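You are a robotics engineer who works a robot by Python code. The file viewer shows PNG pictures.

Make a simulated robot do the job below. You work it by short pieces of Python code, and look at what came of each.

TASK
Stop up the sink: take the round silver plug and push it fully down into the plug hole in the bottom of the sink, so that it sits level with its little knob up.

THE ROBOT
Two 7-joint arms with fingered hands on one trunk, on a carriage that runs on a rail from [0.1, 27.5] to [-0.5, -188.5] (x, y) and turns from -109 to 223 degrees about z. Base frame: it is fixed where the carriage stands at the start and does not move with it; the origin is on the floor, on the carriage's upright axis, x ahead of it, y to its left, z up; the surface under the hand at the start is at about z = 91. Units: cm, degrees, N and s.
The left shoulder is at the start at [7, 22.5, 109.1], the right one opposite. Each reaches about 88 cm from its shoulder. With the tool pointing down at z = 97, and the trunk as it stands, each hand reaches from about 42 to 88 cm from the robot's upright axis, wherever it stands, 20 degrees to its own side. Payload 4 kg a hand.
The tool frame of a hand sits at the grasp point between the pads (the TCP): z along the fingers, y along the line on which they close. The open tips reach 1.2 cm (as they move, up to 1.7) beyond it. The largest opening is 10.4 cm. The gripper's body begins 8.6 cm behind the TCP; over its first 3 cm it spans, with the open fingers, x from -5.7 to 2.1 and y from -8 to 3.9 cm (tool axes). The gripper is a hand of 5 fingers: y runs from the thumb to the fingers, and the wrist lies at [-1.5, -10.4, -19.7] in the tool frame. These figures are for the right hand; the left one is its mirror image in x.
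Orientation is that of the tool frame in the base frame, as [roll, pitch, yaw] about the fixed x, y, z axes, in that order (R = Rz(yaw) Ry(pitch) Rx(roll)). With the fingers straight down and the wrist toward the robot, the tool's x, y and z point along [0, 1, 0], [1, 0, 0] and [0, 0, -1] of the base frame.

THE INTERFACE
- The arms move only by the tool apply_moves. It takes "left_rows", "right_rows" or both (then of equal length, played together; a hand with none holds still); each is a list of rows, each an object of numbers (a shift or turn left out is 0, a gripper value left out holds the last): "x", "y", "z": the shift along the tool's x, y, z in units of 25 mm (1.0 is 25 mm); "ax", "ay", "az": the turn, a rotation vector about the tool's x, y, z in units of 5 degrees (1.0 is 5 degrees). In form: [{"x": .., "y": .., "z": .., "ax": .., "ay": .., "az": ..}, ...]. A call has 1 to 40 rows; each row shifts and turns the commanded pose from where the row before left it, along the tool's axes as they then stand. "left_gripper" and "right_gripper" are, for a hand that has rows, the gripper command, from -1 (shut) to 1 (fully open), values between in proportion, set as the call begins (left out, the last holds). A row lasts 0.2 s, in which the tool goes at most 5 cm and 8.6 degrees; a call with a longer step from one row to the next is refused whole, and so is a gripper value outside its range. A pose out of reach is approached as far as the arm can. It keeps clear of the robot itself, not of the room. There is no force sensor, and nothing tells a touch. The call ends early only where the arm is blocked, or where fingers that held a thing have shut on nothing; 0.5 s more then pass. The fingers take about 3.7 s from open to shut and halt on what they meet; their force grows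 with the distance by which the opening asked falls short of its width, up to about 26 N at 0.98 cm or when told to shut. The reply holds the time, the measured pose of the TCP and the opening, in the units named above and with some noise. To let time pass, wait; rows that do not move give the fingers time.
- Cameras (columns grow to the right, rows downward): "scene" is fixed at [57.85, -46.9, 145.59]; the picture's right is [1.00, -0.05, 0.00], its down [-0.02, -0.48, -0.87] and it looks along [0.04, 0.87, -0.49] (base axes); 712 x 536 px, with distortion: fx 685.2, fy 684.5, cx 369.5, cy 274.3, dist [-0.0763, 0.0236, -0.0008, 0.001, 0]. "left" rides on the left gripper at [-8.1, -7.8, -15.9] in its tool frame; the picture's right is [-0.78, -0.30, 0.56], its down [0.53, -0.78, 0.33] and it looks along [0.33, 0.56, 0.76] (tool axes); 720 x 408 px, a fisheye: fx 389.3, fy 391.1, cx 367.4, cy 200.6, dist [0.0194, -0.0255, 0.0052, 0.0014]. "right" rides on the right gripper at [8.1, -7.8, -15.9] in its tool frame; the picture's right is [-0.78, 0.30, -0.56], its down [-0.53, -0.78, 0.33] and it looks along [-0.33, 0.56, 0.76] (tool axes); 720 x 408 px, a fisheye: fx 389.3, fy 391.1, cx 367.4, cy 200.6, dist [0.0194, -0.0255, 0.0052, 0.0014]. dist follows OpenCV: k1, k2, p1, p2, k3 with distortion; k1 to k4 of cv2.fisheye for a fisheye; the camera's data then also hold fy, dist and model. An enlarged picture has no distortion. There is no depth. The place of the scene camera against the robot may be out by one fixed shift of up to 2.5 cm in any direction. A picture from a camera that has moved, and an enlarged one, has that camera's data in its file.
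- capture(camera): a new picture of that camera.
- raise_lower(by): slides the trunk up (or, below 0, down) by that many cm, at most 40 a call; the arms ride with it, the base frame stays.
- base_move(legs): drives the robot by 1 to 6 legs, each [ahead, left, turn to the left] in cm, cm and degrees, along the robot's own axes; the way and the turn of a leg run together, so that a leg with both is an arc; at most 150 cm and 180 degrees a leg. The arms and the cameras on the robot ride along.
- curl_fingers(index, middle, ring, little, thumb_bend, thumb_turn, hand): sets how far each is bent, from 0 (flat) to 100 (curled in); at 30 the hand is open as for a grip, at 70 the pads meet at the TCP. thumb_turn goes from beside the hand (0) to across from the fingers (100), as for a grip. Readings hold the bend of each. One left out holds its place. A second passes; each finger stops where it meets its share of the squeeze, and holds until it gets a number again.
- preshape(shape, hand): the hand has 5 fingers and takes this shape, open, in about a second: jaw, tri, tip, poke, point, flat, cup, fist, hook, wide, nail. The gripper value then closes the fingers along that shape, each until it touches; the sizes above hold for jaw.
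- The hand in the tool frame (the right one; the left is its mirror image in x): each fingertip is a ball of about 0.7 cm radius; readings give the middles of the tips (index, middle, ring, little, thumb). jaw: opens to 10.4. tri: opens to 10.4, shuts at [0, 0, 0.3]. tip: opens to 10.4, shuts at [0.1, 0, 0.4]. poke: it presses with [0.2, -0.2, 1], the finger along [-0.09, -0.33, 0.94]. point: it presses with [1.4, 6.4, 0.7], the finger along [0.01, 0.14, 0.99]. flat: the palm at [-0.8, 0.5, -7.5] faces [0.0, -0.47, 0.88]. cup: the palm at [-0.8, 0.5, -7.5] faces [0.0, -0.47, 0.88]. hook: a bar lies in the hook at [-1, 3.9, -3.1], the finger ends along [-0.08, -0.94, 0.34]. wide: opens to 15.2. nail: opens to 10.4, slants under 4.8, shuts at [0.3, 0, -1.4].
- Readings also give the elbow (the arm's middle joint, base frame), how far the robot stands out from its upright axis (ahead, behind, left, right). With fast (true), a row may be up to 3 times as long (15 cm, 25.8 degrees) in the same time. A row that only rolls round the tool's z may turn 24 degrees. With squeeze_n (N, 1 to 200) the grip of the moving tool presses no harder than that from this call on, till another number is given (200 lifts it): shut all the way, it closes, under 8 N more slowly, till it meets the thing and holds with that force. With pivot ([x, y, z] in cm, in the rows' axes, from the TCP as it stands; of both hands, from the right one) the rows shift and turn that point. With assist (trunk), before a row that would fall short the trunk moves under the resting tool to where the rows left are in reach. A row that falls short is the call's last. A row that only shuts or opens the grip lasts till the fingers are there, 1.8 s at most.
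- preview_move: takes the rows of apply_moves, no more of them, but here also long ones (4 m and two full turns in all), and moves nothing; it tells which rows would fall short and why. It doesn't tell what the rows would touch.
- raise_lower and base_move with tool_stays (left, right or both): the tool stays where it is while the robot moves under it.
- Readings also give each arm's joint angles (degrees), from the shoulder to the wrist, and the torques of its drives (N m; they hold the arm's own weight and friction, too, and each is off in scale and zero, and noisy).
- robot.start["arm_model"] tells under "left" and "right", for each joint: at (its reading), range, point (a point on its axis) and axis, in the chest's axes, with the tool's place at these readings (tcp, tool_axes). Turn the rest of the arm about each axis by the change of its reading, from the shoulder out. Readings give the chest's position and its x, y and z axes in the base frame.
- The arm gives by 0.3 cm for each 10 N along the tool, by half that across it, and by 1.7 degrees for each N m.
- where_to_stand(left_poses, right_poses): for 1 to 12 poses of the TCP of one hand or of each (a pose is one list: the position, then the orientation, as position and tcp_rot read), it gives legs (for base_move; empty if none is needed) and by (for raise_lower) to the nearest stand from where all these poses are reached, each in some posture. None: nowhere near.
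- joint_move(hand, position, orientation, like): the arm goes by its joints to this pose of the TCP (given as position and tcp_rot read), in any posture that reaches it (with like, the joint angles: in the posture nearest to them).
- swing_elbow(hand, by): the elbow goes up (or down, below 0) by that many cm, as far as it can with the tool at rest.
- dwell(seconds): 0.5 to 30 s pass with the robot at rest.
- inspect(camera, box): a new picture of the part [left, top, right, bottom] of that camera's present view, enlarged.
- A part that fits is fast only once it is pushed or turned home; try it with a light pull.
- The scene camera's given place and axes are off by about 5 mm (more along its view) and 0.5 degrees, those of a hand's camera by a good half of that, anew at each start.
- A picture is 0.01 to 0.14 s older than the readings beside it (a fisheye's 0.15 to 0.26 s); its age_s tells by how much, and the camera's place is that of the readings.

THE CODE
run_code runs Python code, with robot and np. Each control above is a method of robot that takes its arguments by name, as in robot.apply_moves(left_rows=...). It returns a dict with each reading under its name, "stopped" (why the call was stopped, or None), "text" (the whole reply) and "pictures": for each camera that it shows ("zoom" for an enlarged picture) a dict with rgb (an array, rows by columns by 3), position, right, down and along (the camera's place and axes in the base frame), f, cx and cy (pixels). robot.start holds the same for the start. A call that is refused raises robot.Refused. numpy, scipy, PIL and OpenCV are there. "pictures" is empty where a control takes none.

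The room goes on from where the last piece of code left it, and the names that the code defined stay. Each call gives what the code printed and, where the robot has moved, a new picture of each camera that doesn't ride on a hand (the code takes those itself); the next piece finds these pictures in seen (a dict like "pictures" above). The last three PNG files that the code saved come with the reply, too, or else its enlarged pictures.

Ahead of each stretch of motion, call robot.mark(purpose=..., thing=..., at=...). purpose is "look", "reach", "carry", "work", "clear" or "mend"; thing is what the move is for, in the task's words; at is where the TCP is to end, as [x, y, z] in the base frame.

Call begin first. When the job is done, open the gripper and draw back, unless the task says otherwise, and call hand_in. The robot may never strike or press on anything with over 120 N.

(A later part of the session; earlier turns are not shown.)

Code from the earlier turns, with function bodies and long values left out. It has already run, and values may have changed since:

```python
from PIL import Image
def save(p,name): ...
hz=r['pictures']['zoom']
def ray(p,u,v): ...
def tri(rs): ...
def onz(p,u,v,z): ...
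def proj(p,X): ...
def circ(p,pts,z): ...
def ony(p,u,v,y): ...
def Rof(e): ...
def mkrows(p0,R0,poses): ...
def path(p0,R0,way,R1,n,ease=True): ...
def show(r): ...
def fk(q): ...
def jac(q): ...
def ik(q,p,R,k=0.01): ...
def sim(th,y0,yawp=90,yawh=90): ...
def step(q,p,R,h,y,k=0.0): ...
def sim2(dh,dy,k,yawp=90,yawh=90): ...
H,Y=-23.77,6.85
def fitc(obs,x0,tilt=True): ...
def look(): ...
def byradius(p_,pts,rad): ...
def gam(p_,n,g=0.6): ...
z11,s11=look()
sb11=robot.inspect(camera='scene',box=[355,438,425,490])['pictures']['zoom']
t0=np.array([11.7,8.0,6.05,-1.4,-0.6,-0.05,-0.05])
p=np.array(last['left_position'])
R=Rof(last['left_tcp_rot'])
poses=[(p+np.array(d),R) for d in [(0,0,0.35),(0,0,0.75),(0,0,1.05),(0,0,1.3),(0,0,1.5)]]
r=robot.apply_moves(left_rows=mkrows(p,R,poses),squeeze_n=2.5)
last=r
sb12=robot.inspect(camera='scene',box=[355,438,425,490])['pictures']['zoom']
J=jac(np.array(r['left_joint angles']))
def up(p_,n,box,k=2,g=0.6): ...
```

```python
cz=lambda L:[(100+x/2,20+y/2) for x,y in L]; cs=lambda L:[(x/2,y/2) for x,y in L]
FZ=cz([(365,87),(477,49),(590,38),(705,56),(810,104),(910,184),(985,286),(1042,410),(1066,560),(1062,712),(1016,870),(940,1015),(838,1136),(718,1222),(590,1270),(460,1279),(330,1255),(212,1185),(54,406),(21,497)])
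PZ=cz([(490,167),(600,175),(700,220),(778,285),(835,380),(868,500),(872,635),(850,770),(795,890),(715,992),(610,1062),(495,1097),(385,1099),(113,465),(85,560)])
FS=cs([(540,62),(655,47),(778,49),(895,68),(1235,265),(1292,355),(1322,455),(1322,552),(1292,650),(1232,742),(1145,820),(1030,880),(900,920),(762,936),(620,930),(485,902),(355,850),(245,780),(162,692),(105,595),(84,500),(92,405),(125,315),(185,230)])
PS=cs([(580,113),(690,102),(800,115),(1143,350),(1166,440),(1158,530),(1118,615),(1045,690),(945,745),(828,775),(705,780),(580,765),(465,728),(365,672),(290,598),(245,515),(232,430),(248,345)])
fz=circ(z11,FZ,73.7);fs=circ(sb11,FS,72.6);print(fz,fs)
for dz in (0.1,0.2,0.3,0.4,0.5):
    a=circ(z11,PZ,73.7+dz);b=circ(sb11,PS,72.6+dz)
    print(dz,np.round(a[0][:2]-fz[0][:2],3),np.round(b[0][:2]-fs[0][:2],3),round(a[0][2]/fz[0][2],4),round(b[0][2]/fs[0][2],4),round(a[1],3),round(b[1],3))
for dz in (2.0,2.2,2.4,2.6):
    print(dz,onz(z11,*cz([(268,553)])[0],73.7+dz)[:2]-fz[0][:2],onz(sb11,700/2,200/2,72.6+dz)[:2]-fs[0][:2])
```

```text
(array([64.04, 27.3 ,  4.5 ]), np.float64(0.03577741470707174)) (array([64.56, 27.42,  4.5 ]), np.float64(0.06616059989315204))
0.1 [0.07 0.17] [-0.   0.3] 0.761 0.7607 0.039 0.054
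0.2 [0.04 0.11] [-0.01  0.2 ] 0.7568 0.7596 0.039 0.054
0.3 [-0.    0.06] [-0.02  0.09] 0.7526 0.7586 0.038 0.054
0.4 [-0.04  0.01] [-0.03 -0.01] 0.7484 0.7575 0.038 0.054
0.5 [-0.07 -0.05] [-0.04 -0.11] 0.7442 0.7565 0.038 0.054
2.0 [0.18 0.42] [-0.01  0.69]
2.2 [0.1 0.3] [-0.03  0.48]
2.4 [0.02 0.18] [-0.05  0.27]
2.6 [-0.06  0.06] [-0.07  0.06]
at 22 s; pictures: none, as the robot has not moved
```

```python
p=np.array(last['left_position']);R=Rof(last['left_tcp_rot'])
robot.mark(purpose='work',thing='round silver plug',at=[64.38,27.08,75.8])
poses=[(p+np.array(d),R) for d in [(0,-0.08,0.5),(0.01,-0.18,0.9),(0.02,-0.2,0.4),(0.02,-0.2,-0.1),(0.02,-0.2,-0.5),(0.02,-0.2,-0.9),(0.02,-0.2,-1.3),(0.02,-0.2,-1.75),(0.02,-0.2,-2.15),(0.02,-0.2,-2.15)]]
r=robot.apply_moves(left_rows=mkrows(p,R,poses),squeeze_n=8); show(r); last=r
z13,s13=look()
sb13=robot.inspect(camera='scene',box=[355,438,425,490])['pictures']['zoom']; up(sb13,'a.png',(0,0,712,500))
J=jac(np.array(r['left_joint angles']))
print('force',np.linalg.lstsq(J[:3].T,np.array(r['left_joint torques'])-t0,rcond=None)[0])
```

```text
stopped None
time_s 24.9
left_position [64.42, 26.94, 75.81]
left_tcp_rot [179.7, 0.6, 100.4]
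left_finger_gap 1.43
left_bend [69.0, 66.0, 100.0, 100.0, 63.0, 100.0]
left_fingertips [[-0.77, 0.87, 0.28], [1.02, 1.16, 0.38], [2.5, -0.44, -6.48], [3.64, -0.5, -7.08], [0.08, -1.49, 0.22]]
left_joint angles [-55.4, 116.2, 18.8, 110.2, 40.6, -46.8, 106.7]
left_joint torques [0.4, 5.25, -0.85, 1.34, 0.69, 1.46, 0.01]
left_elbow [40.41, 46.81, 116.57]
right_position [46.59, -16.61, 115.5]
robot x, y, heading [-0.08, 6.74, -23.9]
chest position [-0.36, 6.64, 109.15]
force [  4.33  -2.78 -29.02]
at 25 s; pictures: scene, z3.png, s3.png, a.png
```

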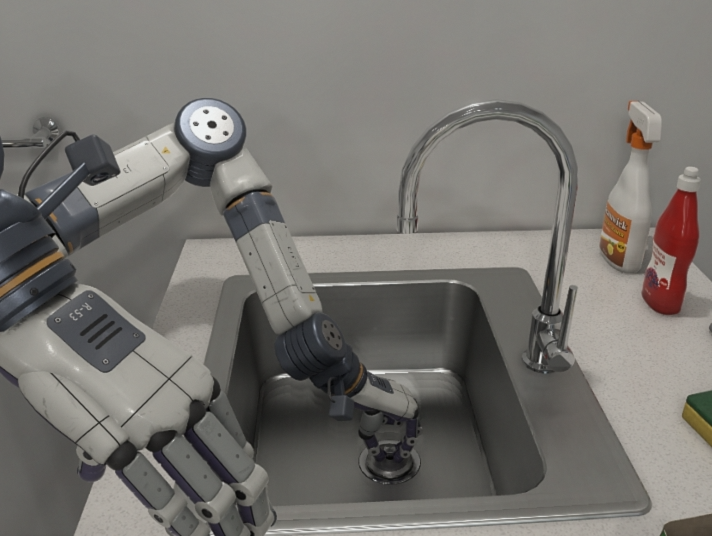

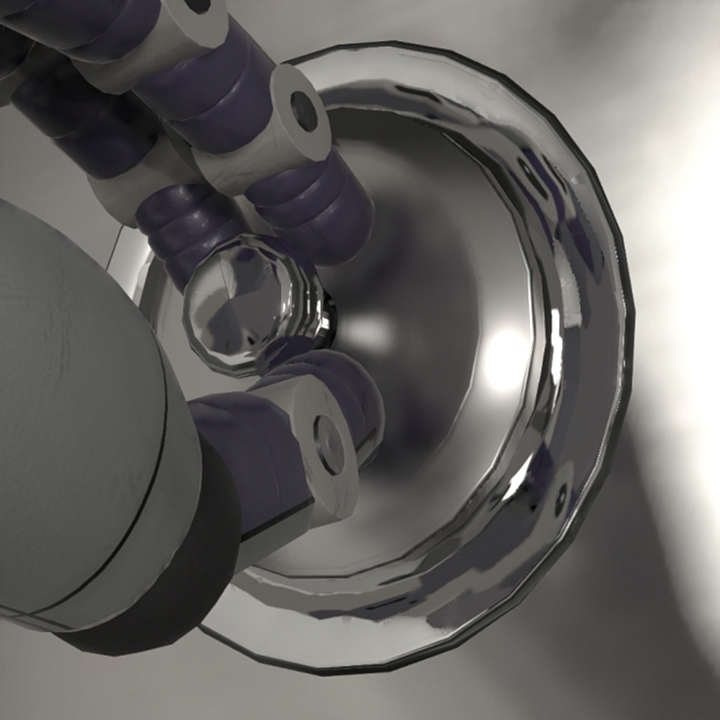

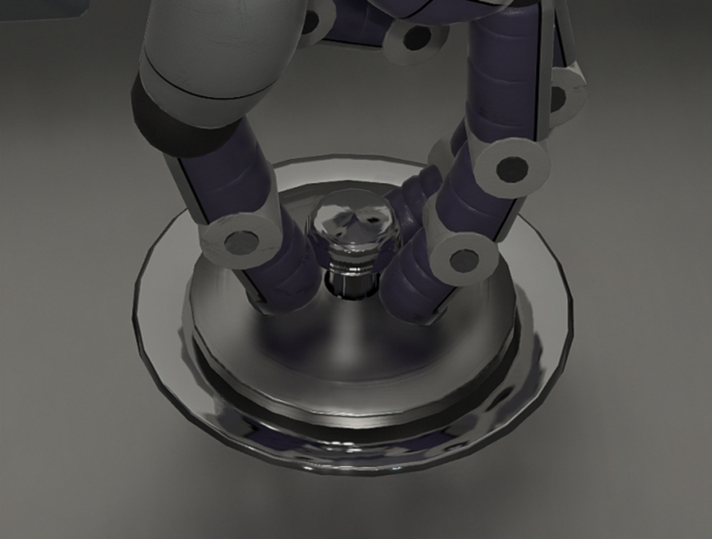

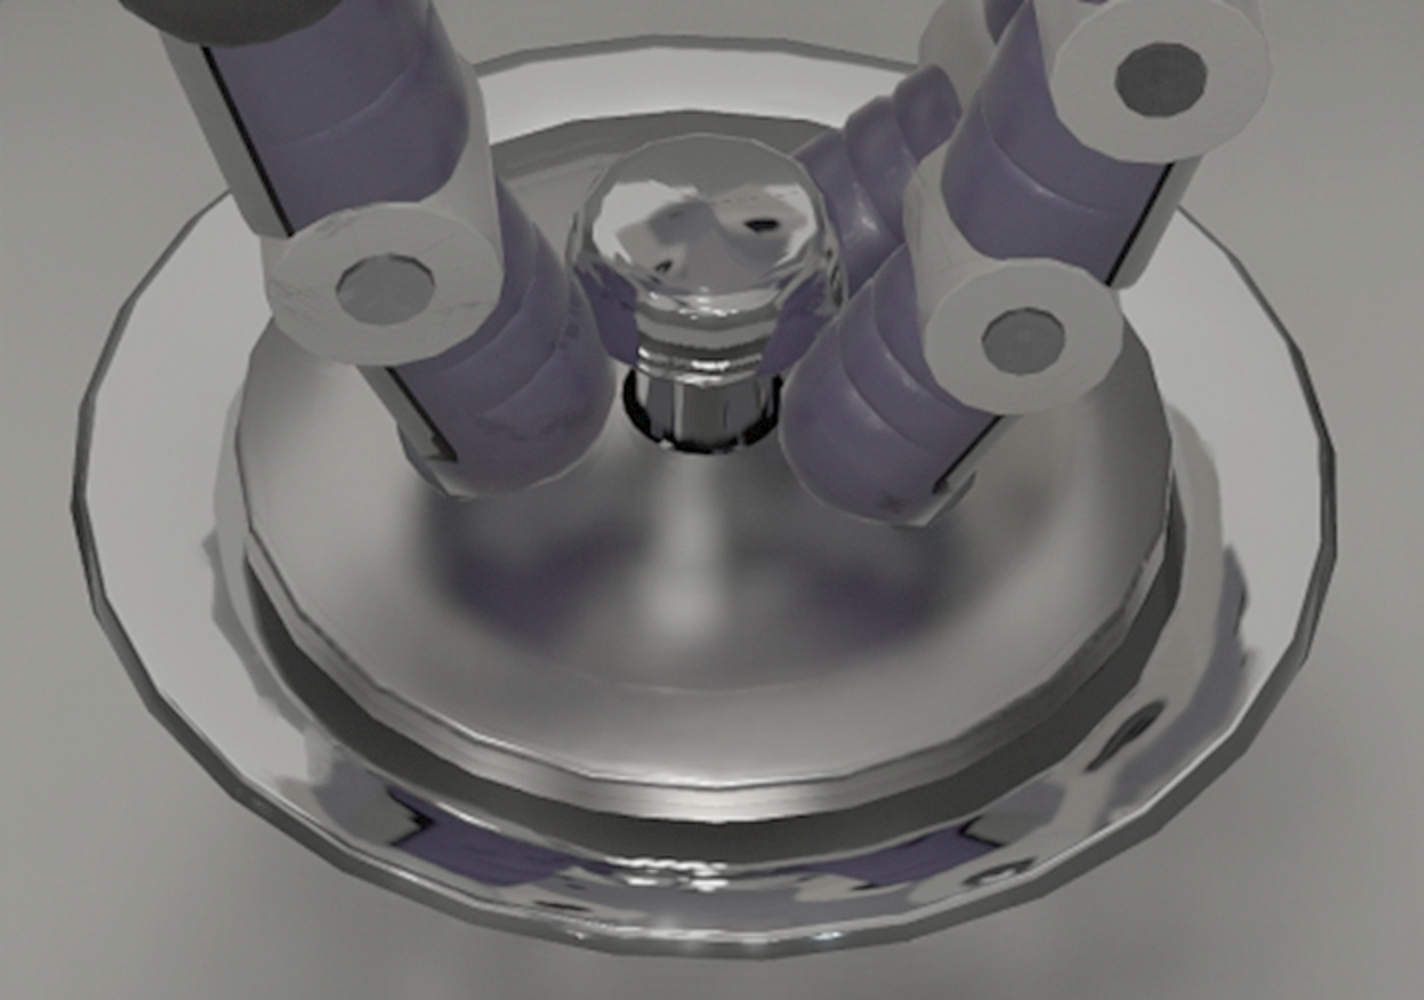

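```python
p=np.array(last['left_position']);R=Rof(last['left_tcp_rot'])
robot.mark(purpose='clear',thing='round silver plug',at=[64.4,27.1,80.5])
r=robot.apply_moves(left_rows=mkrows(p,R,[(p+np.array([0,0,d]),R) for d in (0.7,1.45)]))
r=robot.apply_moves(left_rows=mkrows(p,R,[(p+np.array([0,0,d]),R) for d in (0.1,0.3,0.55,1.0,2.2,3.7,4.8)]),left_gripper=0.1); show(r); last=r
z14=robot.inspect(camera='left',box=[335,200,505,370])['pictures']['zoom']; gam(z14,'z3.png',0.75)
sb14=robot.inspect(camera='scene',box=[355,438,425,490])['pictures']['zoom']; up(sb14,'a.png',(0,0,712,500))
p=np.array(last['left_position']);R=Rof(last['left_tcp_rot'])
back=path(p,R,[[62.5,30.5,88],[55,38,102]],R,11)
for k in (0,0.03):
    q=np.array(last['left_joint angles'])
    for i,(pp,RR) in enumerate(back):
        q,e,el=step(q,pp,RR,H,Y,k)
        if i%2==0: print(pp,q,el)
print(robot.preview_move(left_rows=mkrows(p,R,back))['text'][:100])
```

```text
stopped None
time_s 27.6
left_position [64.19, 27.15, 80.43]
left_tcp_rot [179.9, 0.4, 100.5]
left_finger_gap 5.66
left_bend [48.0, 48.0, 95.0, 96.0, 50.0, 100.0]
left_fingertips [[-0.94, 3.65, 0.43], [0.94, 3.65, 0.39], [2.51, -0.63, -5.64], [3.56, -0.78, -6.16], [0.0, -3.7, 0.34]]
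left_joint angles [-43.2, 113.6, 15.0, 114.0, 48.2, -50.6, 97.8]
left_joint torques [10.51, 9.53, 5.91, -1.64, -0.57, 0.02, -0.05]
left_elbow [38.18, 48.4, 117.88]
right_position [47.04, -16.55, 115.3]
robot x, y, heading [-0.08, 6.74, -23.9]
chest position [0.01, 6.7, 109.13]
[64.03 27.59 81.48] [-39.83 112.41  13.67 115.    49.61 -51.68  95.64] [ 37.29  49.16 118.16]
[63.23 29.29 85.4 ] [-24.21 106.84   6.68 117.66  54.95 -56.63  85.5 ] [ 34.    51.95 117.49]
[61.64 31.72 90.5 ] [  5.82 104.26 -13.17 120.59  62.21 -62.12  74.96] [ 29.84  54.43 117.21]
[59.25 34.37 95.64] [ 20.63 115.96 -25.37 123.02  73.7  -56.66  69.75] [ 24.94  54.27 122.96]
[56.67 36.67 99.76] [ 30.02 124.22 -30.98 124.41  83.66 -54.67  62.02] [ 20.03  53.97 125.79]
[ 55.  38. 102.] [ 35.15 128.28 -33.31 124.86  89.23 -54.86  56.76] [ 17.11  53.81 126.59]
[64.03 27.59 81.48] [-39.55 112.87  13.08 115.    49.64 -51.3   96.06] [ 37.35  49.03 118.39]
[63.23 29.29 85.4 ] [-23.86 107.79   5.7  117.66  55.11 -55.8   86.2 ] [ 34.08  51.74 117.99]
[61.64 31.72 90.5 ] [  4.69 105.52 -12.89 120.59  62.56 -60.91  75.68] [ 29.85  54.22 117.91]
[59.25 34.37 95.64] [ 21.04 115.58 -25.48 123.02  73.57 -57.08  69.6 ] [ 24.96  54.36 122.74]
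[56.67 36.67 99.76] [ 32.67 121.84 -31.55 124.41  82.54 -57.58  61.59] [ 20.23  54.69 124.39]
[ 55.  38. 102.] [ 40.5  123.58 -34.31 124.86  86.63 -60.82  56.51] [ 17.67  55.29 123.77]
every row is in reach
left fingertips at the last pose, as now bent (base frame): [[59.0, 37.6, 101.
at 28 s; pictures: scene, z3.png, a.png
```

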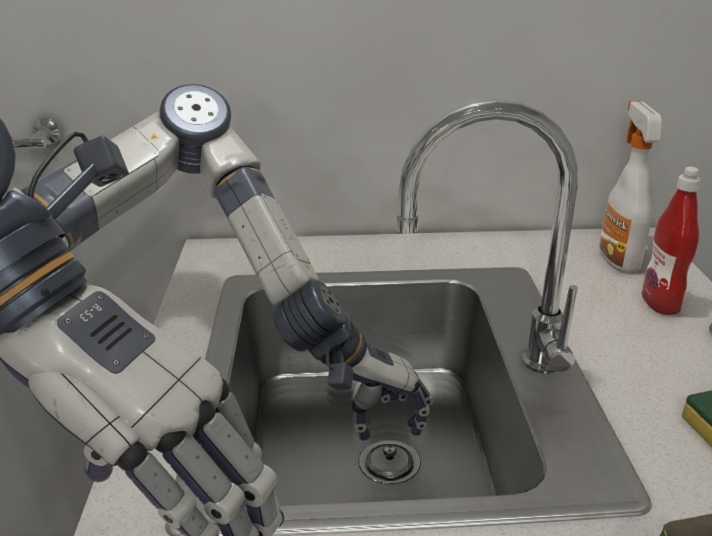

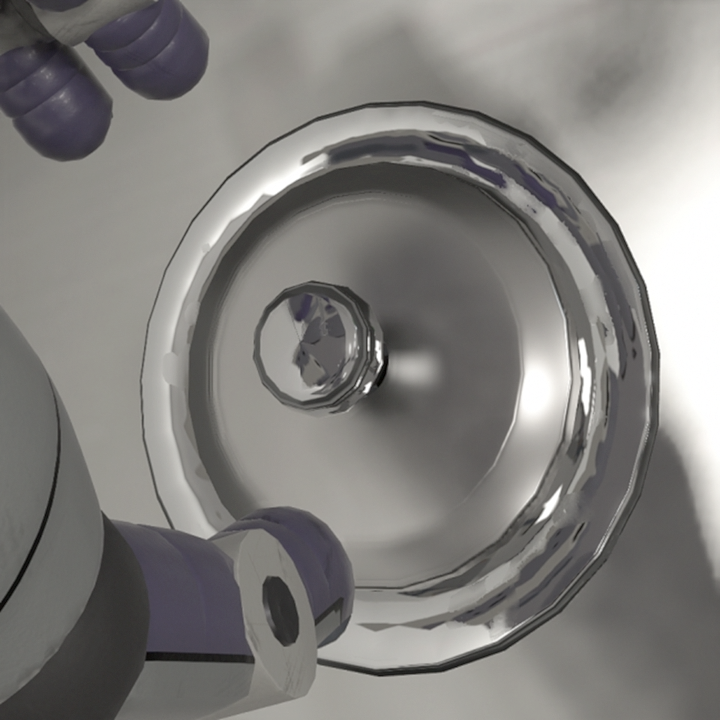

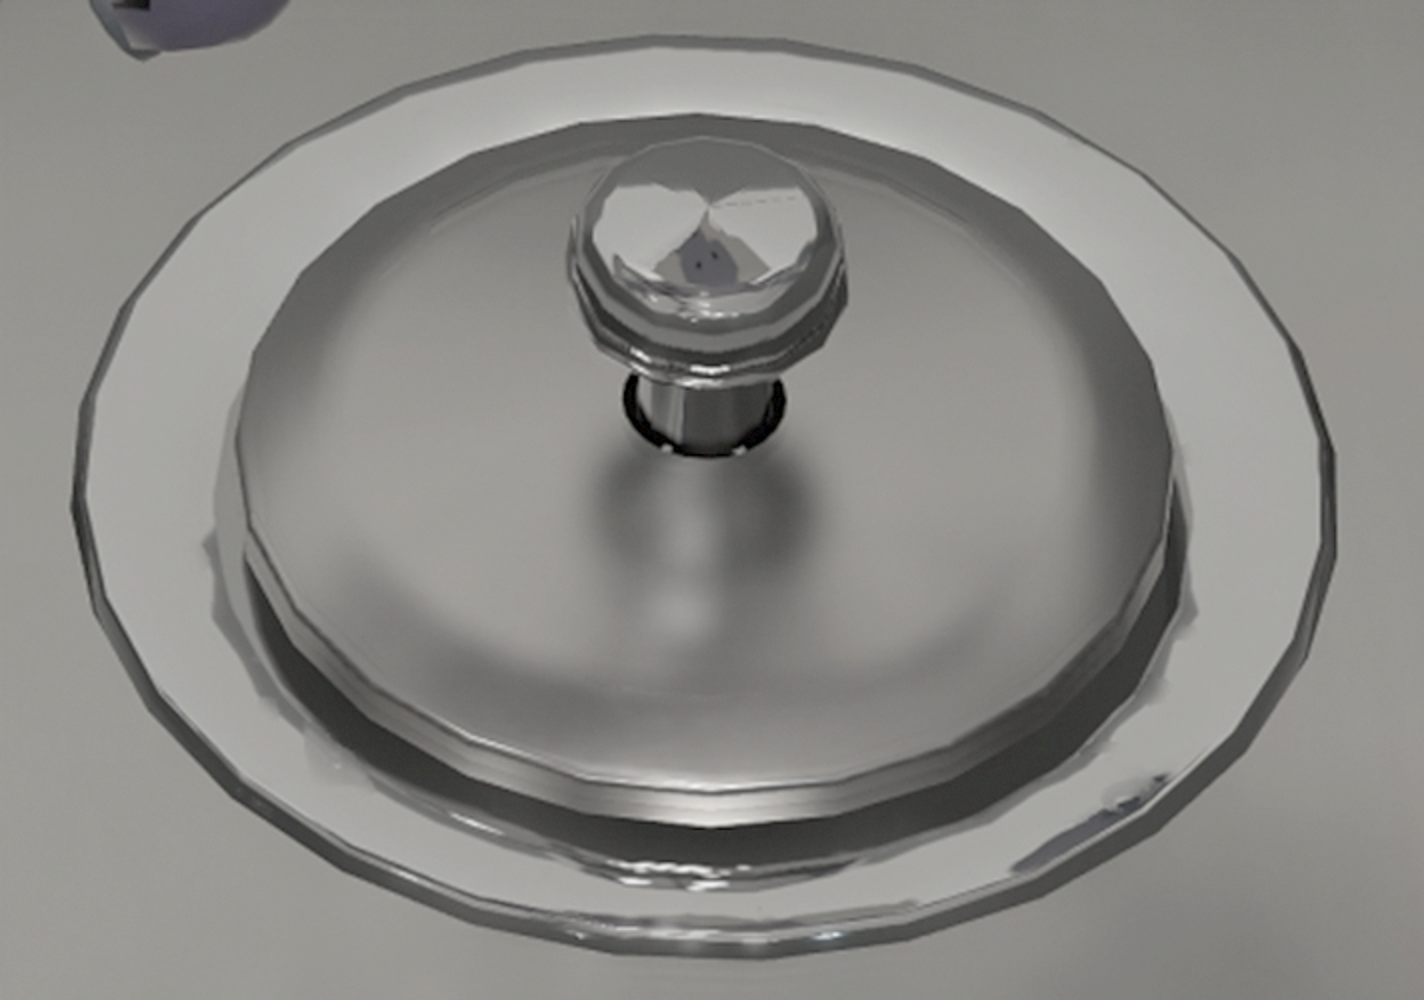

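```python
robot.mark(purpose='clear',thing='round silver plug',at=[56.5,37,100])
back=path(p,R,[[62,30.8,88],[56.5,37,100]],R,10)
r=robot.apply_moves(left_rows=mkrows(p,R,back),left_gripper=1); show(r); last=r
sb15=robot.inspect(camera='scene',box=[355,438,425,490])['pictures']['zoom']; gam(sb15,'a.png')
```

```text
stopped None
time_s 30.0
left_position [56.77, 36.73, 99.95]
left_tcp_rot [179.9, 0.4, 100.4]
left_finger_gap 9.82
left_bend [31.0, 30.0, 95.0, 96.0, 33.0, 97.0]
left_fingertips [[-0.87, 5.71, 0.19], [0.88, 5.86, 0.46], [2.51, -0.63, -5.64], [3.7, -0.84, -6.19], [-0.04, -5.77, 0.2]]
left_joint angles [28.7, 126.0, -30.7, 124.0, 85.0, -52.7, 61.5]
left_joint torques [3.33, 11.71, 5.83, -3.81, -0.44, 0.31, -0.05]
left_elbow [19.53, 53.35, 126.81]
right_position [47.02, -16.56, 115.3]
robot x, y, heading [-0.08, 6.74, -23.9]
chest position [-0.0, 6.7, 109.08]
at 30 s; pictures: scene, a.png
```

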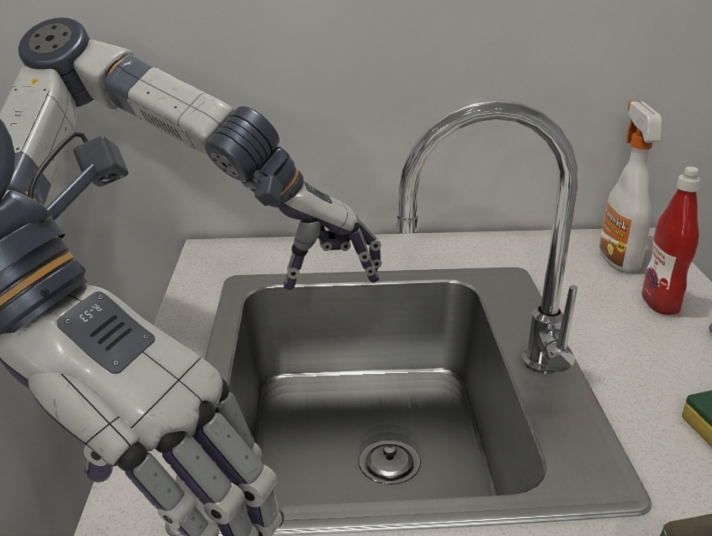

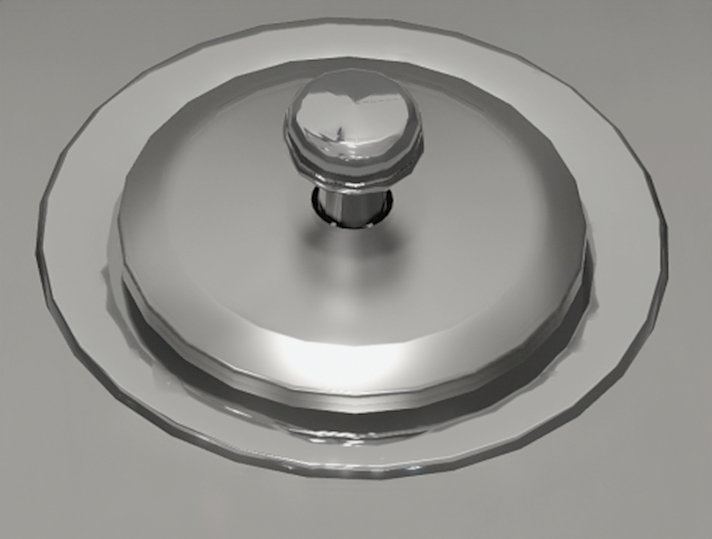

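Request:
hand_in()

```text
Handed in.
```

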